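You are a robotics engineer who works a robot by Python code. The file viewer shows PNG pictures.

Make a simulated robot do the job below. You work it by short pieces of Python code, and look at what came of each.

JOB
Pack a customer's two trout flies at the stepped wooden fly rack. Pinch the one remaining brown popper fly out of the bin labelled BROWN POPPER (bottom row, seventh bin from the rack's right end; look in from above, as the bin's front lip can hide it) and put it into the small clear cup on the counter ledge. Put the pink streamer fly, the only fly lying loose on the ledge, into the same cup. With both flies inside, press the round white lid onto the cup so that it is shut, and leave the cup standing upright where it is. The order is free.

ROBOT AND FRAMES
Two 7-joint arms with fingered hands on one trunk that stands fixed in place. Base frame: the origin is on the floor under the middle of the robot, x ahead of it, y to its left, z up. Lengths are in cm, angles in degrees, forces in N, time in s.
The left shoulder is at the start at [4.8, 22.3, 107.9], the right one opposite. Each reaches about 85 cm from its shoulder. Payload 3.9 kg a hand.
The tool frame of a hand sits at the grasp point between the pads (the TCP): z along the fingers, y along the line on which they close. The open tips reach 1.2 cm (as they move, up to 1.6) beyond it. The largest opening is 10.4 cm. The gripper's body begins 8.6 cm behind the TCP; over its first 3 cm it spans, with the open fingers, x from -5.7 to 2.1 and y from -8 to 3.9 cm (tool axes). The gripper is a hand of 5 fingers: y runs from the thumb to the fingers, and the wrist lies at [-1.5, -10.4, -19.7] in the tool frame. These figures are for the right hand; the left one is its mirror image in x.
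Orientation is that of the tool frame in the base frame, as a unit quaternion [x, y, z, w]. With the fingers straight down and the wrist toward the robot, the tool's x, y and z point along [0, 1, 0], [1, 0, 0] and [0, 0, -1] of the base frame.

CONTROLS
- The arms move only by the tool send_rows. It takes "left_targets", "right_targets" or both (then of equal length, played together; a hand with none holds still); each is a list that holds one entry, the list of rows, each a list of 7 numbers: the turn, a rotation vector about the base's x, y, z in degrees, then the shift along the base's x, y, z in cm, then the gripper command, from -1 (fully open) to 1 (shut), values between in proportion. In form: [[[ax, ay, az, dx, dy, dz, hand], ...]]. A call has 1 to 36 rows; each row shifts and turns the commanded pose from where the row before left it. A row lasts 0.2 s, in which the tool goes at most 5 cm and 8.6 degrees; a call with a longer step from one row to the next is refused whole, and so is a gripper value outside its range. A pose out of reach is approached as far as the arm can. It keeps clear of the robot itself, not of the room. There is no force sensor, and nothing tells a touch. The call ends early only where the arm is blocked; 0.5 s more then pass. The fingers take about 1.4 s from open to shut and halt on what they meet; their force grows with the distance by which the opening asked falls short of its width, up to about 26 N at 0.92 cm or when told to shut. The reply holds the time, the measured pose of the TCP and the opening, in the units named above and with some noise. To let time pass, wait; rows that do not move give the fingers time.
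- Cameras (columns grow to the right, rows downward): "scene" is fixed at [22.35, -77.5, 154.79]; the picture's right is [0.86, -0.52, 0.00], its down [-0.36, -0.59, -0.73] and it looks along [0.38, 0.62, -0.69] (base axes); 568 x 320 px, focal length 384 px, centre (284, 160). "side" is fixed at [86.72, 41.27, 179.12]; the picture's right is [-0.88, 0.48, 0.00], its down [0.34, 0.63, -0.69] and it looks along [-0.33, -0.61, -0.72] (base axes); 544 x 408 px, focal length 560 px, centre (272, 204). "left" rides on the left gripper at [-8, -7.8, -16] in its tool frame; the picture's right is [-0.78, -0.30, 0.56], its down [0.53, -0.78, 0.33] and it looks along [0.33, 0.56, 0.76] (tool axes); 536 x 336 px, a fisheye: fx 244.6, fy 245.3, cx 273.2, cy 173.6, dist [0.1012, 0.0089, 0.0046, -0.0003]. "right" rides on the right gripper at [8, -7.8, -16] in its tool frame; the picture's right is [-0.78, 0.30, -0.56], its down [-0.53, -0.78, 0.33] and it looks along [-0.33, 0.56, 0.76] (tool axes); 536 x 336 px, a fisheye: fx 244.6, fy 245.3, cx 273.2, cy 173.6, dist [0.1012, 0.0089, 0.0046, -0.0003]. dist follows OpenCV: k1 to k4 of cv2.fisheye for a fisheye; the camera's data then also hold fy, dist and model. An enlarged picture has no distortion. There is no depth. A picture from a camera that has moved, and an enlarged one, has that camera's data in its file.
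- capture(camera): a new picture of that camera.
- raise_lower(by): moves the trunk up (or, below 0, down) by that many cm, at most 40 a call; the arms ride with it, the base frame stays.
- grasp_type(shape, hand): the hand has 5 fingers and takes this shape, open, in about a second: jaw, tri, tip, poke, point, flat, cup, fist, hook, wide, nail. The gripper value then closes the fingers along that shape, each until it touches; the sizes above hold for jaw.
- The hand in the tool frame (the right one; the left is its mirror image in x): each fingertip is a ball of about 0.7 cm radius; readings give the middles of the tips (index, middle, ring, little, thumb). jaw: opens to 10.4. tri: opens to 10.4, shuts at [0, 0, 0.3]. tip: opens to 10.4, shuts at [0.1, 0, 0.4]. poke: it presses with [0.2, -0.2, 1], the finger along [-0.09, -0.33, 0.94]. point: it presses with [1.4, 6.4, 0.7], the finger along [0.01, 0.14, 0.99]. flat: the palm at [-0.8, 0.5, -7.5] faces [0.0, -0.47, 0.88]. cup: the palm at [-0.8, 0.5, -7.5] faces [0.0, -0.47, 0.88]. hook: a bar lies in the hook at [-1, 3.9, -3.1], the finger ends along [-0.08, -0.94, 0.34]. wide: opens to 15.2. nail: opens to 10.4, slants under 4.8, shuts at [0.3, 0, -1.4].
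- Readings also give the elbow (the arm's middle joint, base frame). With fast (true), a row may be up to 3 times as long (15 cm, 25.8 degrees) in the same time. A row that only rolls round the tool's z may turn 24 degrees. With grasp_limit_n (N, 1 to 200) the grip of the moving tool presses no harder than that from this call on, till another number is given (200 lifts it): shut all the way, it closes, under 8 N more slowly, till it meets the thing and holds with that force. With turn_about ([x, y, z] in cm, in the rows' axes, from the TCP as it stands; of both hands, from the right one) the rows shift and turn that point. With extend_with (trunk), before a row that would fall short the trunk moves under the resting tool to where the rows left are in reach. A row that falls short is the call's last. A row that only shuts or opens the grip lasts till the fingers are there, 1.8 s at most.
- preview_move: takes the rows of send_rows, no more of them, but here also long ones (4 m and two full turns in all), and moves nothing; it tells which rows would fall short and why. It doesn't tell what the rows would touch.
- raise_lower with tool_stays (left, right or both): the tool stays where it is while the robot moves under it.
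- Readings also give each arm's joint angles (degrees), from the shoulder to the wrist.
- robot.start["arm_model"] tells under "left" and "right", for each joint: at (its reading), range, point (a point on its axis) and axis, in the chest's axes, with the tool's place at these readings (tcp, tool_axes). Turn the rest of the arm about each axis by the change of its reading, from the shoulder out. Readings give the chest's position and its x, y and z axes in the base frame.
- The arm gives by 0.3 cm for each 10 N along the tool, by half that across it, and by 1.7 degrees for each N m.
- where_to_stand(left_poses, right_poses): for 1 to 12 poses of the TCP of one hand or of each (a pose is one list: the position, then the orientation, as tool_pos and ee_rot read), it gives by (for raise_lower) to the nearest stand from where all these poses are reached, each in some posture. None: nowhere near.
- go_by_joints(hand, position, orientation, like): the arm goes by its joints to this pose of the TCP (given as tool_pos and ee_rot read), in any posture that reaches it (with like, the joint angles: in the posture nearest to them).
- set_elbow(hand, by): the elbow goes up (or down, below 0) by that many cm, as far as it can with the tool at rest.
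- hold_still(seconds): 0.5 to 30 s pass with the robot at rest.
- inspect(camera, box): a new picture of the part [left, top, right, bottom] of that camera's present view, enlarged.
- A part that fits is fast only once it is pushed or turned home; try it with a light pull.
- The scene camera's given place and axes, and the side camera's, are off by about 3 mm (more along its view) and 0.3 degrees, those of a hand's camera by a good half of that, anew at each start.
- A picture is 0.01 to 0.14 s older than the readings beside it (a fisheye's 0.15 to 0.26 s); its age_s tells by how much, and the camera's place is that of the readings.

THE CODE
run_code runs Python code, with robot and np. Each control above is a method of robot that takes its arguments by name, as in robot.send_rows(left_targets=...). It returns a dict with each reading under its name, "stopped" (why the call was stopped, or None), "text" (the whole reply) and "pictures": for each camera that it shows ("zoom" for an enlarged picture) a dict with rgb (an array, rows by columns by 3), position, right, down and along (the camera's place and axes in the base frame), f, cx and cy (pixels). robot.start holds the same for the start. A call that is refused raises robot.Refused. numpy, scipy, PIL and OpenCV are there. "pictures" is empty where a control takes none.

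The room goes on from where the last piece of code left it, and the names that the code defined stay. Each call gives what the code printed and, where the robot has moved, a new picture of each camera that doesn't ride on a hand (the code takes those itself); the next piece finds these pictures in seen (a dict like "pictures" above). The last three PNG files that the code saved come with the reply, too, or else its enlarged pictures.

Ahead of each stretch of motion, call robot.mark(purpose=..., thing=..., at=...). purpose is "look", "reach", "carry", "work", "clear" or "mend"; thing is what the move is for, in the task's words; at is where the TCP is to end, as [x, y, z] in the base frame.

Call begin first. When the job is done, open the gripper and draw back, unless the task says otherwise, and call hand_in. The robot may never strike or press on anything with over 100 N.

Request:
begin()

```text
The code runs in /workdir/runs/start0.
time_s: 0.0
left_tool_pos: [43.14, -6.6, 108.27]
left_ee_rot: [0.707, 0.707, 0.0, 0.0]
left_finger_gap: 10.37
left_shape: jaw
left_fingertips: [[-0.61, 5.8, 0.3], [1.11, 5.91, 0.38], [2.81, 6.0, 0.01], [4.27, 5.67, -1.86], [-0.02, -5.89, 0.26]]
left_joint angles: [116.6, 6.0, -71.8, 99.1, 74.2, -108.2, 87.8]
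left_elbow: [35.43, 23.9, 119.42]
right_tool_pos: [36.57, -38.65, 106.11]
right_ee_rot: [0.706, 0.708, 0.0, 0.0]
right_finger_gap: 10.36
right_shape: jaw
right_fingertips: [[0.63, 5.8, 0.19], [-1.13, 5.86, 0.46], [-2.83, 5.94, 0.03], [-4.25, 5.76, -1.97], [-0.02, -5.93, 0.2]]
right_joint angles: [-5.1, 89.5, 53.5, 124.2, 91.8, -93.3, 33.8]
right_elbow: [6.22, -55.14, 108.96]
trunk travel left (down, up): [-20.0, 19.1]
chest position: [0.94, -0.25, 108.36]
chest axes: [[0.9912, 0.0005, -0.1321], [-0.0002, 1.0, 0.0022], [0.1321, -0.0021, 0.9912]]
at 0 s; pictures: scene, side
```

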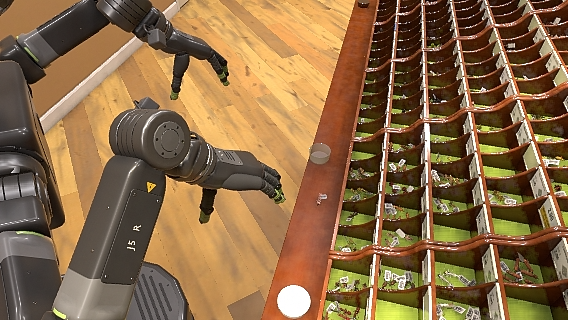

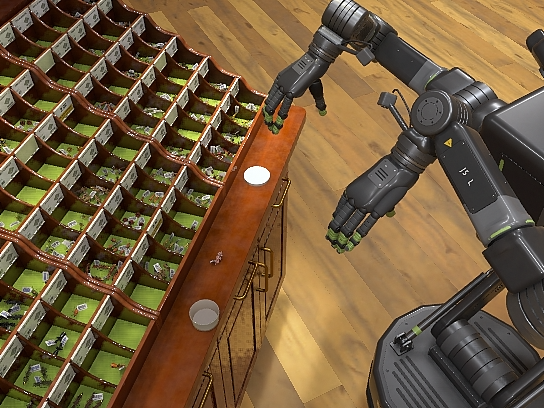

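```python
import numpy as np, cv2
from PIL import Image
print(robot.start.keys())
for k,v in robot.start['pictures'].items():
    print(k,{a:b for a,b in v.items() if a!='rgb'})
print(robot.start['arm_model'])
S=robot.start['pictures']
for k in S:
    Image.fromarray(S[k]['rgb']).resize((S[k]['rgb'].shape[1]*3,S[k]['rgb'].shape[0]*3),Image.LANCZOS).save(f'{k}_big.png')
```

```text
dict_keys(['stopped', 'text', 'time_s', 'left_tool_pos', 'left_ee_rot', 'left_finger_gap', 'left_shape', 'left_fingertips', 'left_joint angles', 'left_elbow', 'right_tool_pos', 'right_ee_rot', 'right_finger_gap', 'right_shape', 'right_fingertips', 'right_joint angles', 'right_elbow', 'trunk travel left (down, up)', 'chest position', 'chest axes', 'pictures', 'arm_model'])
scene {'position': array([ 22.35, -77.5 , 154.79]), 'right': array([ 0.8559, -0.5172,  0.    ]), 'down': array([-0.356 , -0.5892, -0.7254]), 'along': array([ 0.3751,  0.6208, -0.6884]), 'f': 384.0, 'cx': 284.0, 'cy': 160.0, 'age_s': 0.063}
right {'position': array([ 28.79, -30.57, 122.01]), 'right': array([ 0.2971, -0.7756,  0.5569]), 'down': array([-0.7759, -0.5361, -0.3327]), 'along': array([ 0.5566, -0.3332, -0.7611]), 'f': 244.6, 'cx': 273.2, 'cy': 173.6, 'fy': 245.3, 'dist': array([ 0.1012,  0.0089,  0.0046, -0.0003]), 'model': 'fisheye', 'age_s': 0.211}
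left {'position': array([ 35.55, -14.56, 124.21]), 'right': array([-0.2969, -0.775 , -0.5578]), 'down': array([-0.7772,  0.5356, -0.3304]), 'along': array([ 0.5548,  0.3355, -0.7613]), 'f': 244.6, 'cx': 273.2, 'cy': 173.6, 'fy': 245.3, 'dist': array([ 0.1012,  0.0089,  0.0046, -0.0003]), 'model': 'fisheye', 'age_s': 0.159}
side {'position': array([ 86.72,  41.27, 179.12]), 'right': array([-0.8784,  0.478 ,  0.    ]), 'down': array([ 0.3447,  0.6334, -0.6928]), 'along': array([-0.3312, -0.6085, -0.7211]), 'f': 560.5, 'cx': 272.0, 'cy': 204.0, 'age_s': 0.104}
{'left': {'at': [116.64, 6.03, -71.77, 99.12, 74.21, -108.17, 87.82], 'range': [[-66.0, 170.0], [-23.0, 147.0], [-147.0, 147.0], [2.0, 144.0], [-164.0, 164.0], [-115.0, 115.0], [-172.0, 172.0]], 'point': [[3.91, 15.59, 0.02], [3.91, 22.54, 0.0], [12.64, 23.58, 4.39], [32.91, 24.12, 15.28], [32.8, 14.85, 18.7], [28.85, -4.66, 23.87], [32.71, -4.67, 19.95]], 'axis': [[-0.0003, -1.0, 0.0022], [-0.4491, 0.0021, 0.8935], [-0.8885, -0.1058, -0.4464], [0.4559, -0.313, -0.8332], [0.1918, 0.9487, -0.2514], [-0.7122, -0.0417, -0.7007], [-0.7014, 0.0019, 0.7128]], 'slides': [False, False, False, False, False, False, False], 'tcp': [41.8, -6.22, 5.69], 'tool_axes': [[-0.0013, 1.0, -0.0039], [0.9914, 0.0018, 0.1311], [0.1311, -0.0037, -0.9914]]}, 'right': {'at': [-5.14, 89.51, 53.45, 124.23, 91.84, -93.31, 33.8], 'range': [[-66.0, 170.0], [-23.0, 147.0], [-147.0, 147.0], [2.0, 144.0], [-164.0, 164.0], [-115.0, 115.0], [-172.0, 172.0]], 'point': [[3.9, -15.12, 0.09], [3.9, -22.07, 0.1], [3.89, -31.9, 0.04], [5.19, -54.84, 1.39], [11.26, -51.1, 8.23], [22.57, -39.63, 21.01], [26.43, -39.64, 17.09]], 'axis': [[-0.0003, -1.0, 0.0022], [-0.9961, 0.0005, 0.0887], [-0.0011, -1.0, -0.0064], [-0.7474, -0.0035, 0.6644], [0.5499, 0.5579, 0.6215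], [0.3966, -0.8293, 0.3936], [0.7021, -0.0022, -0.7121]], 'slides': [False, False, False, False, False, False, False], 'tcp': [35.52, -38.19, 2.83], 'tool_axes': [[-0.0005, 1.0, -0.0036], [0.9912, 0.001, 0.1321], [0.1321, -0.0035, -0.9912]]}}
at 0 s; pictures: right_big.png, left_big.png, side_big.png
```

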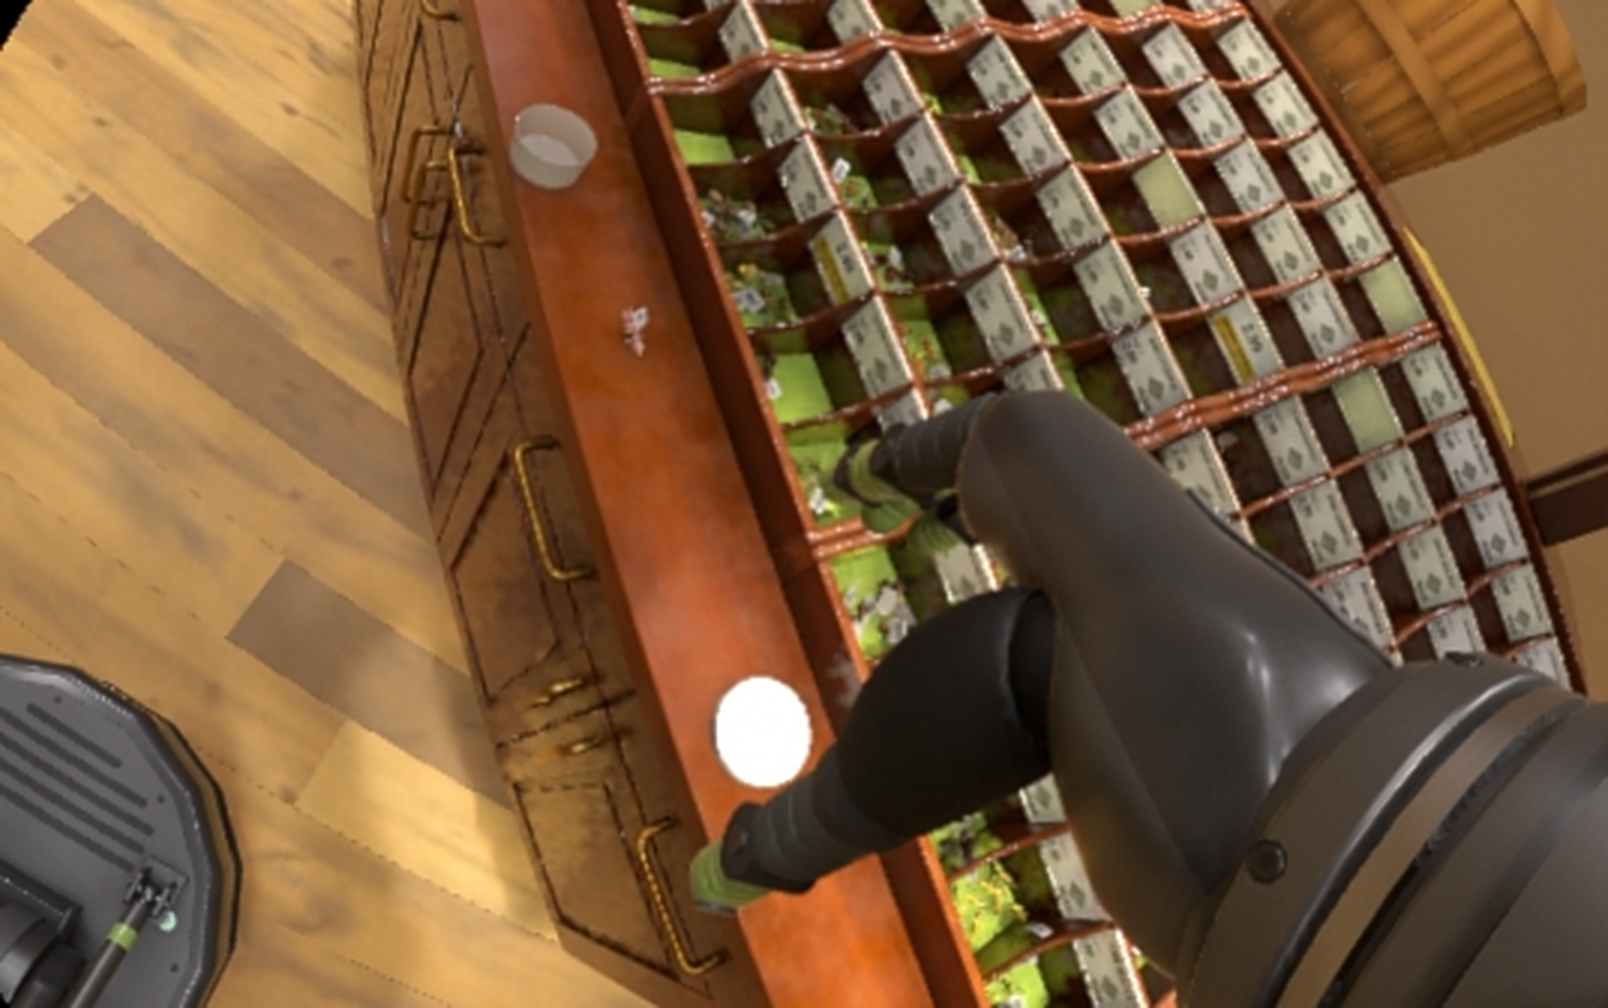

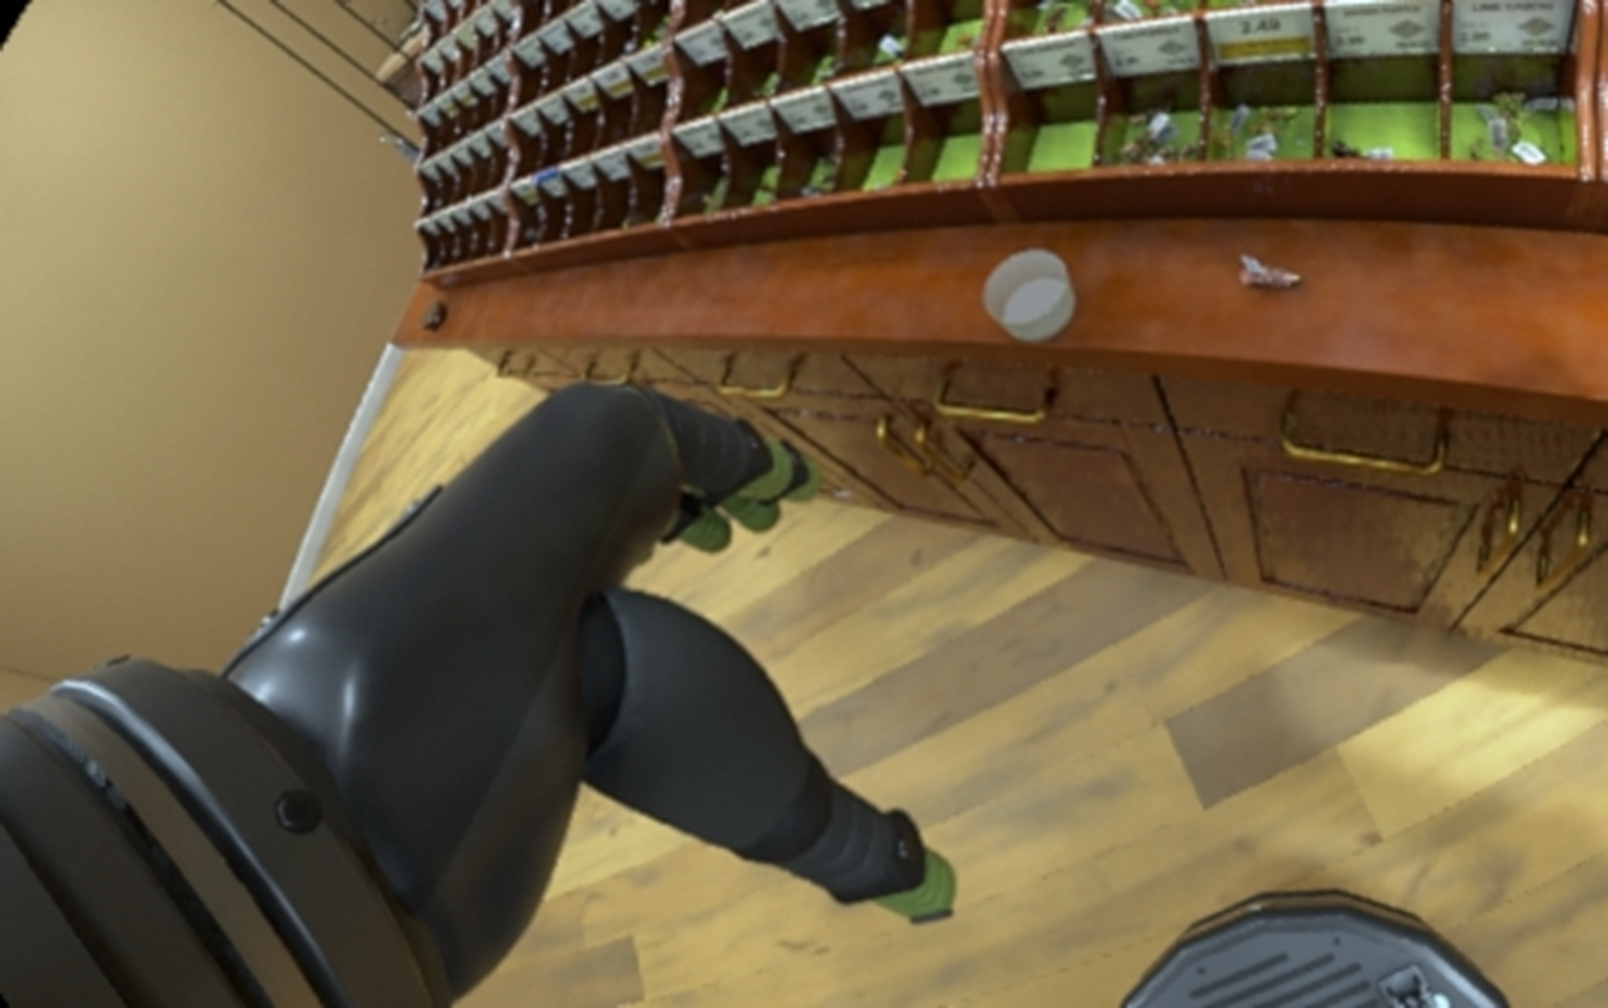

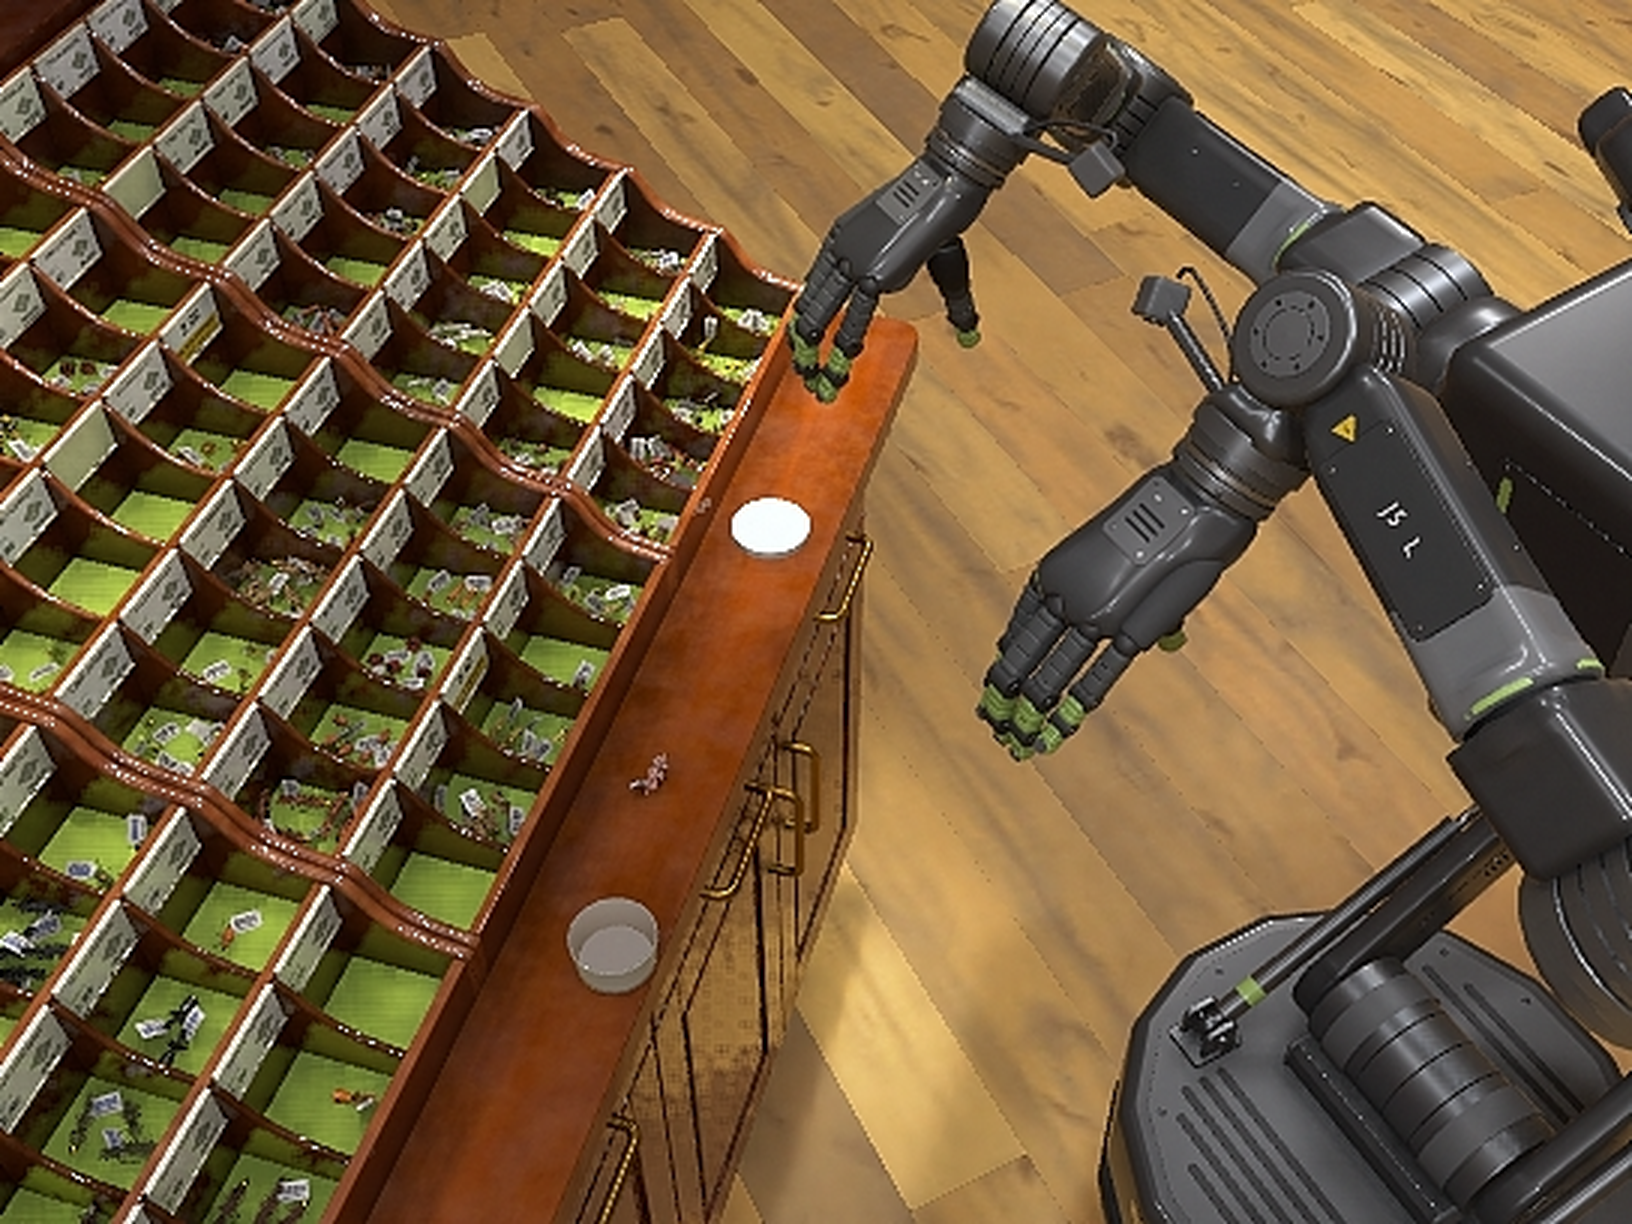

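```python
from scipy.spatial.transform import Rotation as Rot
def ray(p,u,v):
    if p.get('model')=='fisheye':
        K=np.array([[p['f'],0,p['cx']],[0,p['fy'],p['cy']],[0,0,1.]])
        q=cv2.fisheye.undistortPoints(np.array([[[u,v]]],float),K,np.array(p['dist'],float).reshape(4,1))[0,0]
        x,y=q
    else:
        x=(u-p['cx'])/p['f']; y=(v-p['cy'])/p.get('fy',p['f'])
    d=x*np.array(p['right'])+y*np.array(p['down'])+np.array(p['along'])
    return np.array(p['position'],float), d/np.linalg.norm(d)
def proj(p,P):
    P=np.array(P,float)-np.array(p['position'])
    x,y,z=P@np.array(p['right']),P@np.array(p['down']),P@np.array(p['along'])
    if p.get('model')=='fisheye':
        r=np.hypot(x,y); th=np.arctan2(r,z); k=p['dist']
        td=th*(1+k[0]*th**2+k[1]*th**4+k[2]*th**6+k[3]*th**8)
        return np.array([p['cx']+p['f']*td*x/r, p['cy']+p['fy']*td*y/r])
    return np.array([p['cx']+p['f']*x/z,p['cy']+p.get('fy',p['f'])*y/z])
def onz(p,u,v,z):
    o,d=ray(p,u,v); return o+d*(z-o[2])/d[2]
def tri(*rs):
    A=np.zeros((3,3));b=np.zeros(3)
    for o,d in rs:
        M=np.eye(3)-np.outer(d,d);A+=M;b+=M@o
    P=np.linalg.solve(A,b)
    return P,[round(float(np.linalg.norm((np.eye(3)-np.outer(d,d))@(P-o))),2) for o,d in rs]
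Z={}
def zoom(cam,box,name,scale=None):
    r=robot.inspect(camera=cam,box=box); p=r['pictures']['zoom']; Z[name]=p
    im=Image.fromarray(p['rgb'])
    if scale: im=im.resize((int(im.width*scale),int(im.height*scale)),Image.LANCZOS)
    im.save(name+'.png'); print(name,p['rgb'].shape,{a:(np.round(b,3).tolist() if not isinstance(b,str) else b) for a,b in p.items() if a!='rgb'})
    return p
np.set_printoptions(precision=2,suppress=True)
zoom('side',[165,200,255,268],'s_bins')
zoom('side',[170,235,260,345],'s_cup')
zoom('scene',[300,135,400,235],'c_cup')
```

```text
s_bins (408, 544, 3) {'position': [86.72, 41.27, 179.12], 'right': [-0.878, 0.478, 0.0], 'down': [0.345, 0.633, -0.693], 'along': [-0.331, -0.608, -0.721], 'f': 3362.9, 'cx': 644.0, 'cy': 24.0, 'age_s': 0.104}
s_cup (408, 544, 3) {'position': [86.72, 41.27, 179.12], 'right': [-0.878, 0.478, 0.0], 'down': [0.345, 0.633, -0.693], 'along': [-0.331, -0.608, -0.721], 'f': 2078.9, 'cx': 483.4, 'cy': -115.0, 'age_s': 0.104}
c_cup (320, 568, 3) {'position': [22.35, -77.5, 154.79], 'right': [0.856, -0.517, 0.0], 'down': [-0.356, -0.589, -0.725], 'along': [0.375, 0.621, -0.688], 'f': 1228.8, 'cx': 72.8, 'cy': 80.0, 'age_s': 0.063}
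at 0 s; pictures: s_bins.png, s_cup.png, c_cup.png
```

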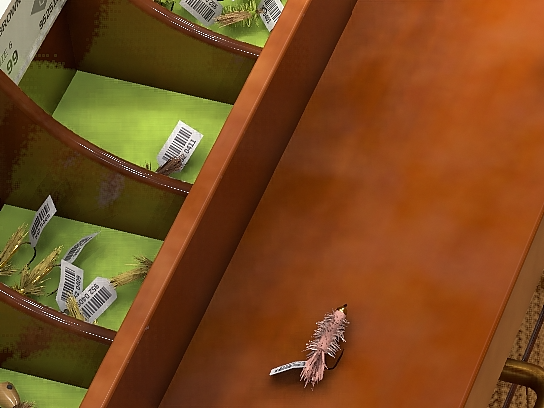

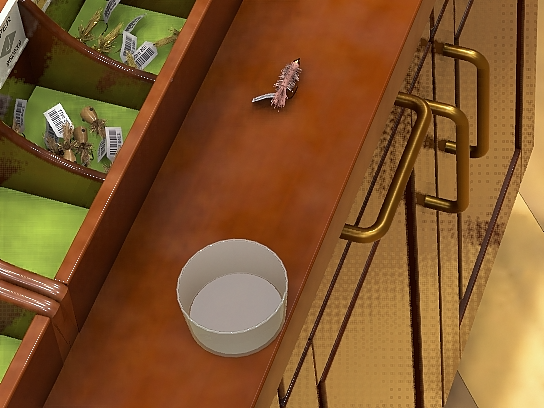

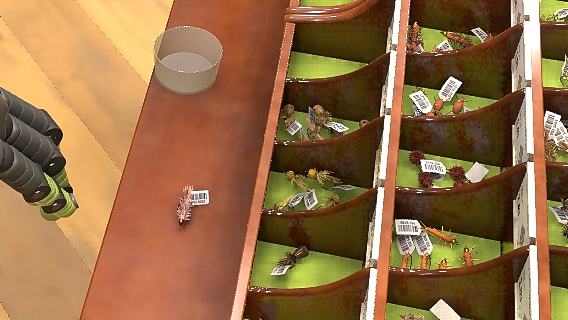

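```python
zoom('scene',[325,190,385,235],'c_pop',2)
zoom('scene',[295,180,345,215],'c_pink',2)
zoom('left',[390,0,510,75],'l_lab',2)
```

```text
c_pop (320, 568, 3) {'position': [22.35, -77.5, 154.79], 'right': [0.856, -0.517, 0.0], 'down': [-0.356, -0.589, -0.725], 'along': [0.375, 0.621, -0.688], 'f': 2730.6, 'cx': -220.9, 'cy': -213.3, 'age_s': 0.063}
c_pink (320, 568, 3) {'position': [22.35, -77.5, 154.79], 'right': [0.856, -0.517, 0.0], 'down': [-0.356, -0.589, -0.725], 'along': [0.375, 0.621, -0.688], 'f': 3510.7, 'cx': -45.1, 'cy': -182.9, 'age_s': 0.063}
l_lab (536, 536, 3) {'position': [35.55, -14.56, 124.21], 'right': [-0.297, -0.775, -0.558], 'down': [-0.777, 0.536, -0.33], 'along': [0.555, 0.336, -0.761], 'f': 585.0, 'cx': -307.4, 'cy': 705.2, 'age_s': 0.159}
at 0 s; pictures: c_pop.png, c_pink.png, l_lab.png
```

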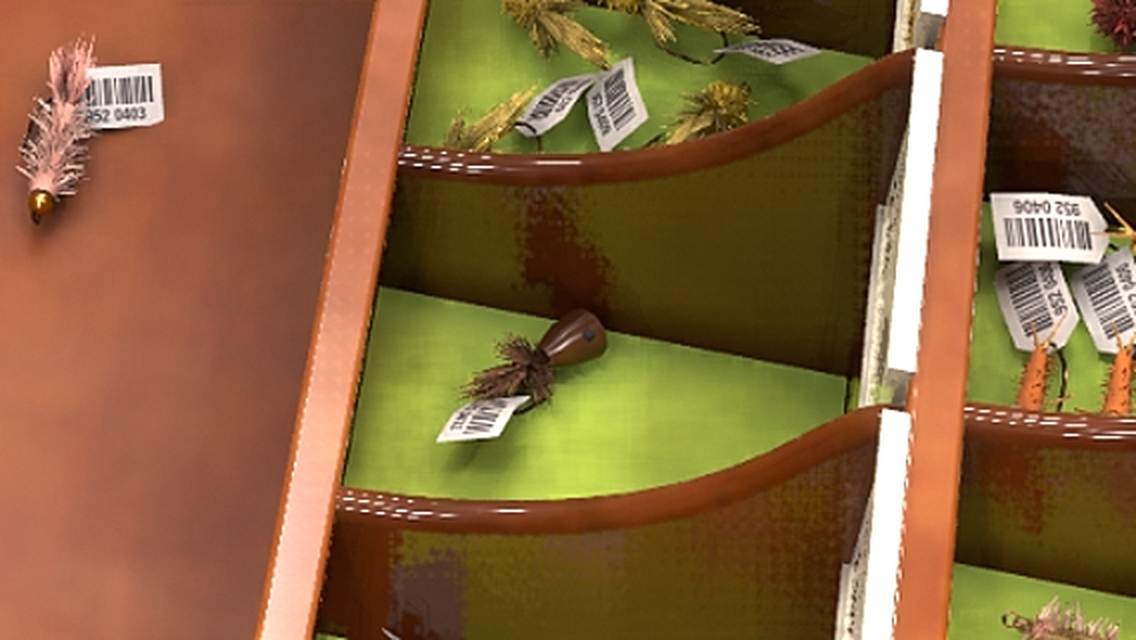

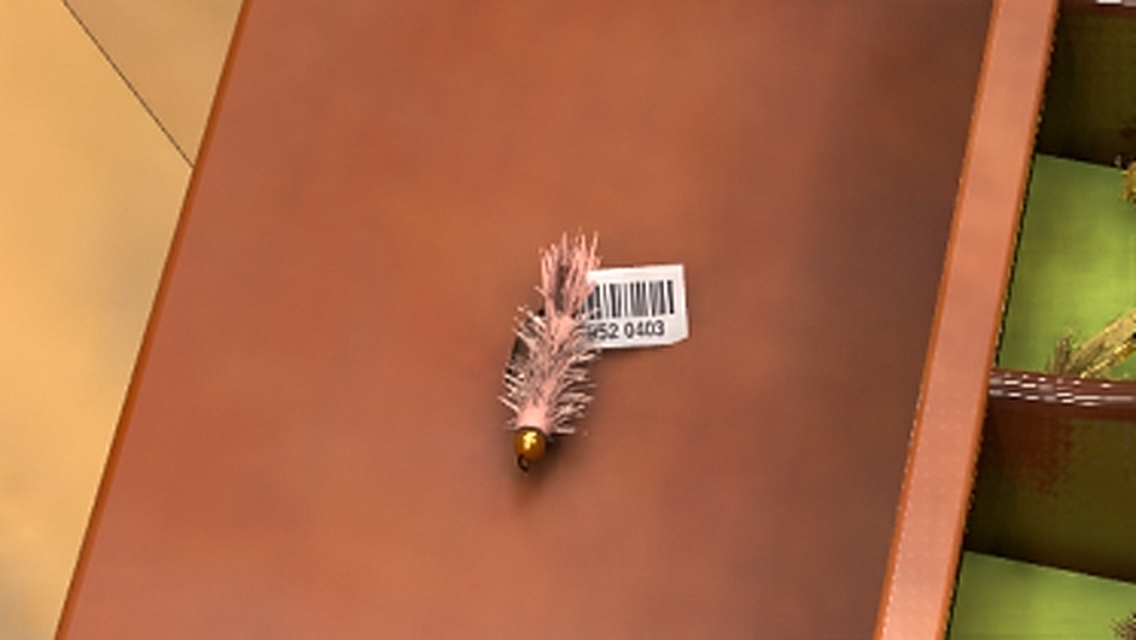

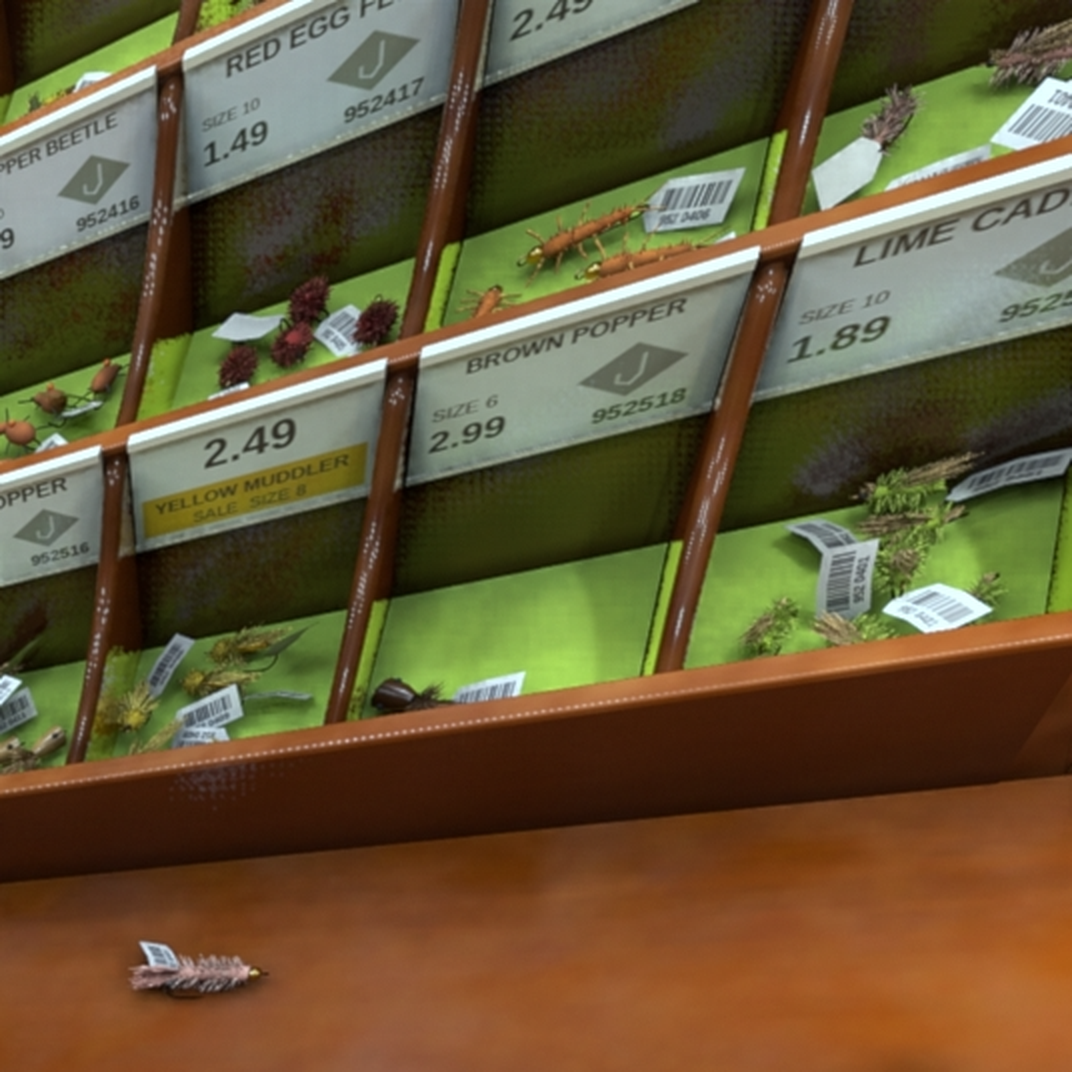

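```python
zoom('side',[170,195,215,240],'s_pop',2)
zoom('side',[195,238,240,278],'s_pink',2)
zoom('right',[190,80,300,160],'r_pop',2)
```

```text
s_pop (408, 544, 3) {'position': [86.72, 41.27, 179.12], 'right': [-0.878, 0.478, 0.0], 'down': [0.345, 0.633, -0.693], 'along': [-0.331, -0.608, -0.721], 'f': 5081.7, 'cx': 992.8, 'cy': 81.6, 'age_s': 0.104}
s_pink (408, 544, 3) {'position': [86.72, 41.27, 179.12], 'right': [-0.878, 0.478, 0.0], 'down': [0.345, 0.633, -0.693], 'along': [-0.331, -0.608, -0.721], 'f': 5717.0, 'cx': 827.9, 'cy': -346.8, 'age_s': 0.104}
r_pop (536, 536, 3) {'position': [28.79, -30.57, 122.01], 'right': [0.297, -0.776, 0.557], 'down': [-0.776, -0.536, -0.333], 'along': [0.557, -0.333, -0.761], 'f': 1126.5, 'cx': 407.5, 'cy': 528.0, 'age_s': 0.211}
at 0 s; pictures: s_pop.png, s_pink.png, r_pop.png
```

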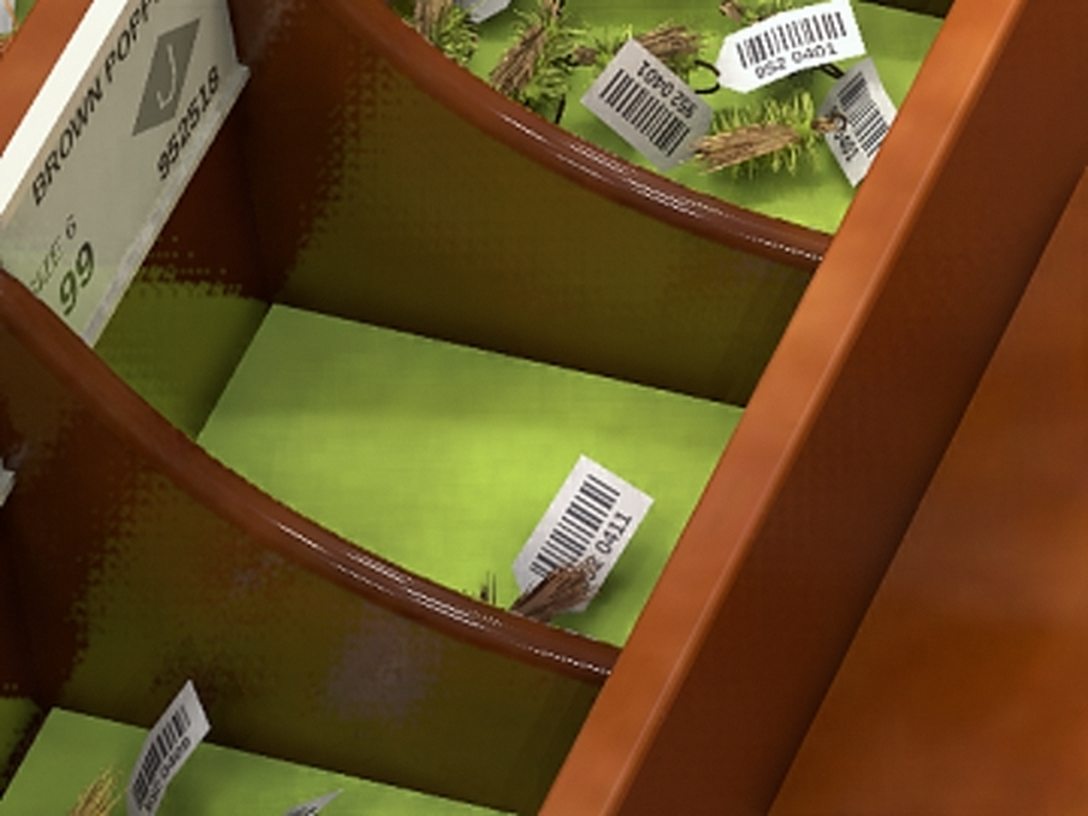

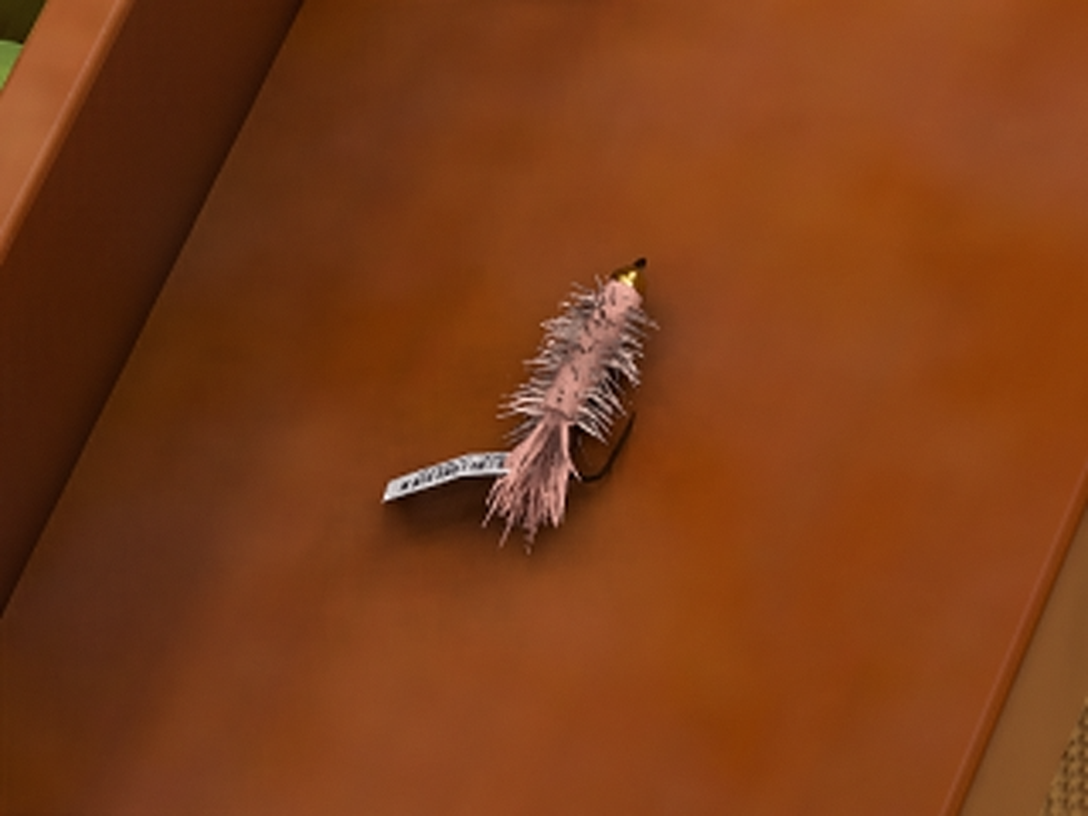

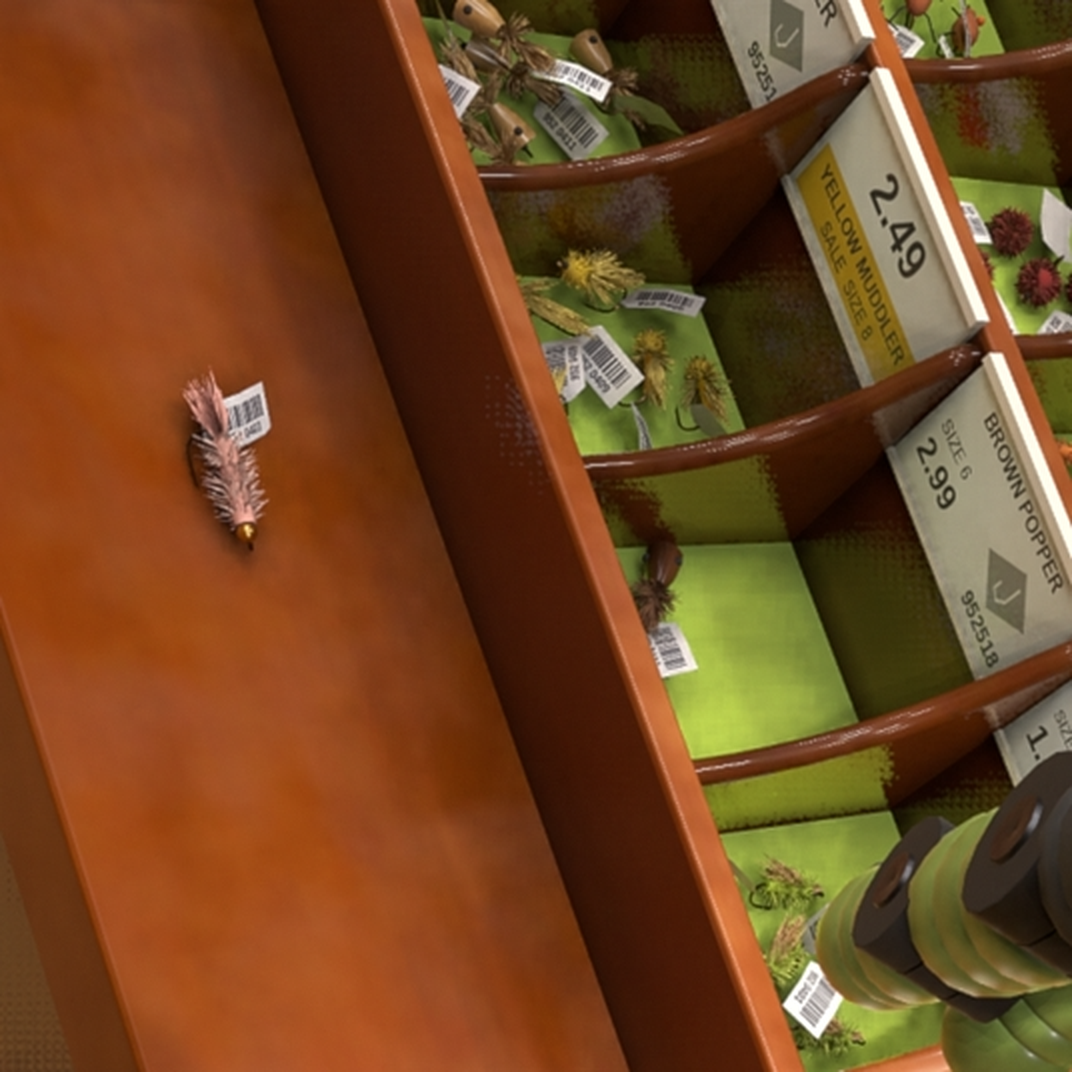

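```python
zoom('side',[180,292,230,338],'s_cupz',2)
zoom('scene',[295,138,345,170],'c_cupz',2)
zoom('left',[315,70,375,125],'l_cupz',2)
```

```text
s_cupz (408, 544, 3) {'position': [86.72, 41.27, 179.12], 'right': [-0.878, 0.478, 0.0], 'down': [0.345, 0.633, -0.693], 'along': [-0.331, -0.608, -0.721], 'f': 4971.3, 'cx': 866.3, 'cy': -780.5, 'age_s': 0.104}
c_cupz (320, 568, 3) {'position': [22.35, -77.5, 154.79], 'right': [0.856, -0.517, 0.0], 'down': [-0.356, -0.589, -0.725], 'along': [0.375, 0.621, -0.688], 'f': 3839.9, 'cx': -76.0, 'cy': 220.0, 'age_s': 0.063}
l_cupz (536, 536, 3) {'position': [35.55, -14.56, 124.21], 'right': [-0.297, -0.775, -0.558], 'down': [-0.777, 0.536, -0.33], 'along': [0.555, 0.336, -0.761], 'f': 1917.3, 'cx': -333.3, 'cy': 902.0, 'age_s': 0.159}
at 0 s; pictures: s_cupz.png, c_cupz.png, l_cupz.png
```

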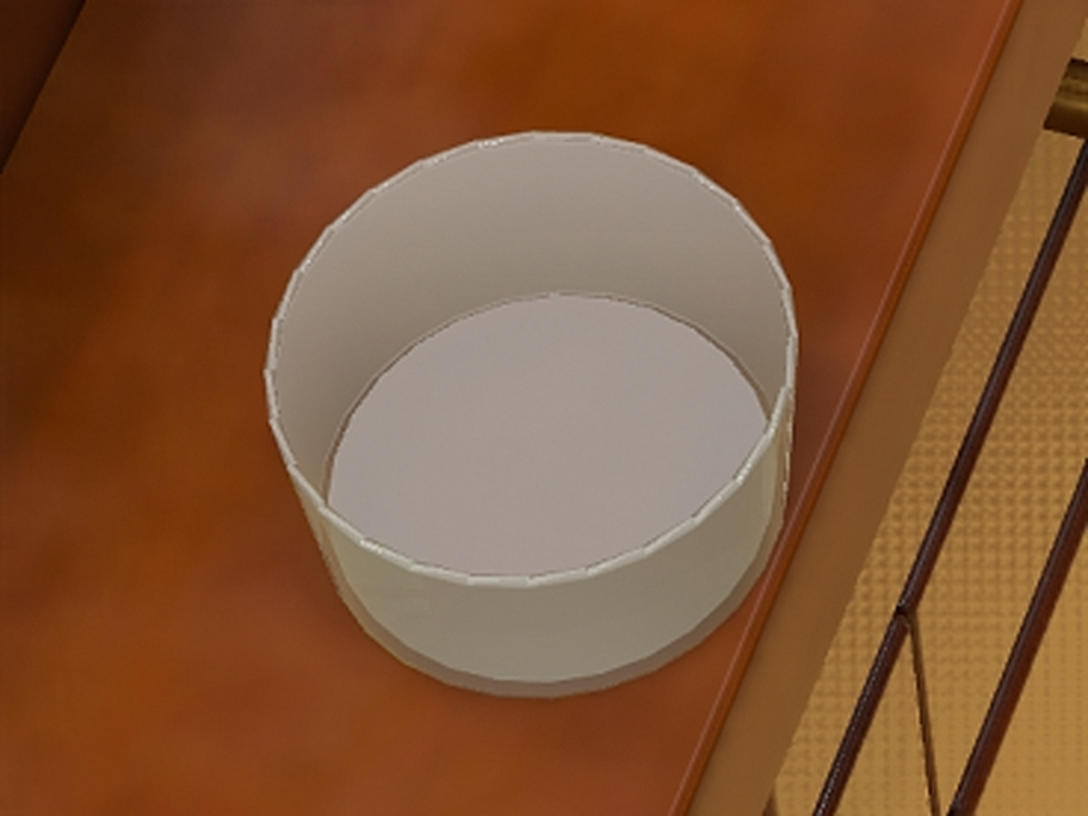

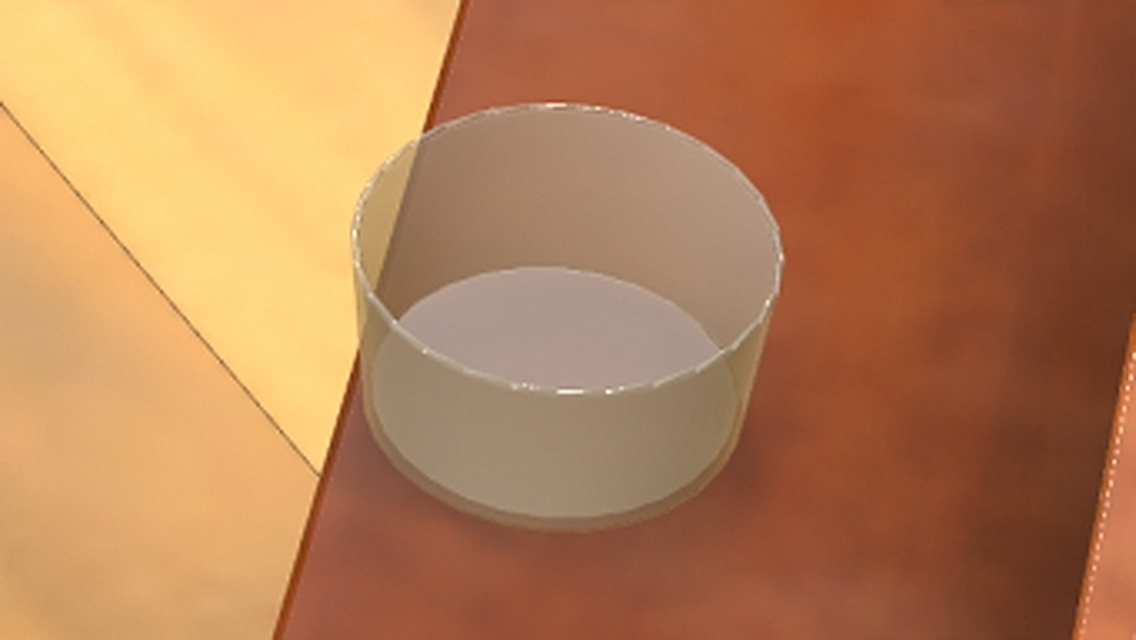

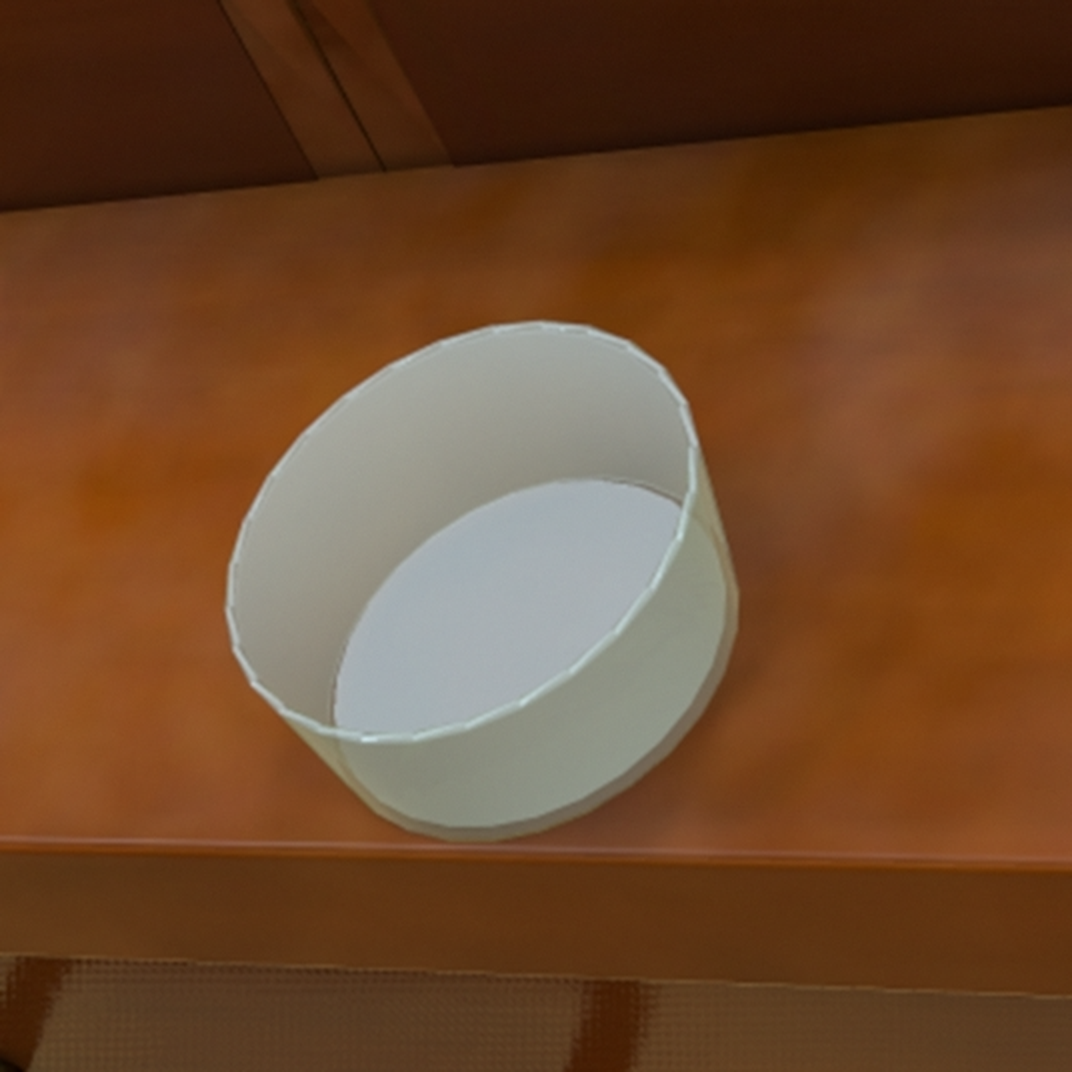

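```python
zoom('side',[232,155,282,195],'s_lid',2)
zoom('scene',[260,278,330,320],'c_lid',2)
zoom('right',[225,215,285,275],'r_lid',2)
```

```text
s_lid (408, 544, 3) {'position': [86.72, 41.27, 179.12], 'right': [-0.878, 0.478, 0.0], 'down': [0.345, 0.633, -0.693], 'along': [-0.331, -0.608, -0.721], 'f': 5717.0, 'cx': 425.0, 'cy': 499.8, 'age_s': 0.104}
c_lid (320, 568, 3) {'position': [22.35, -77.5, 154.79], 'right': [0.856, -0.517, 0.0], 'down': [-0.356, -0.589, -0.725], 'along': [0.375, 0.621, -0.688], 'f': 2925.6, 'cx': 200.2, 'cy': -899.0, 'age_s': 0.063}
r_lid (536, 536, 3) {'position': [28.79, -30.57, 122.01], 'right': [0.297, -0.776, 0.557], 'down': [-0.776, -0.536, -0.333], 'along': [0.557, -0.333, -0.761], 'f': 1999.5, 'cx': 424.8, 'cy': -336.6, 'age_s': 0.211}
at 0 s; pictures: s_lid.png, c_lid.png, r_lid.png
```

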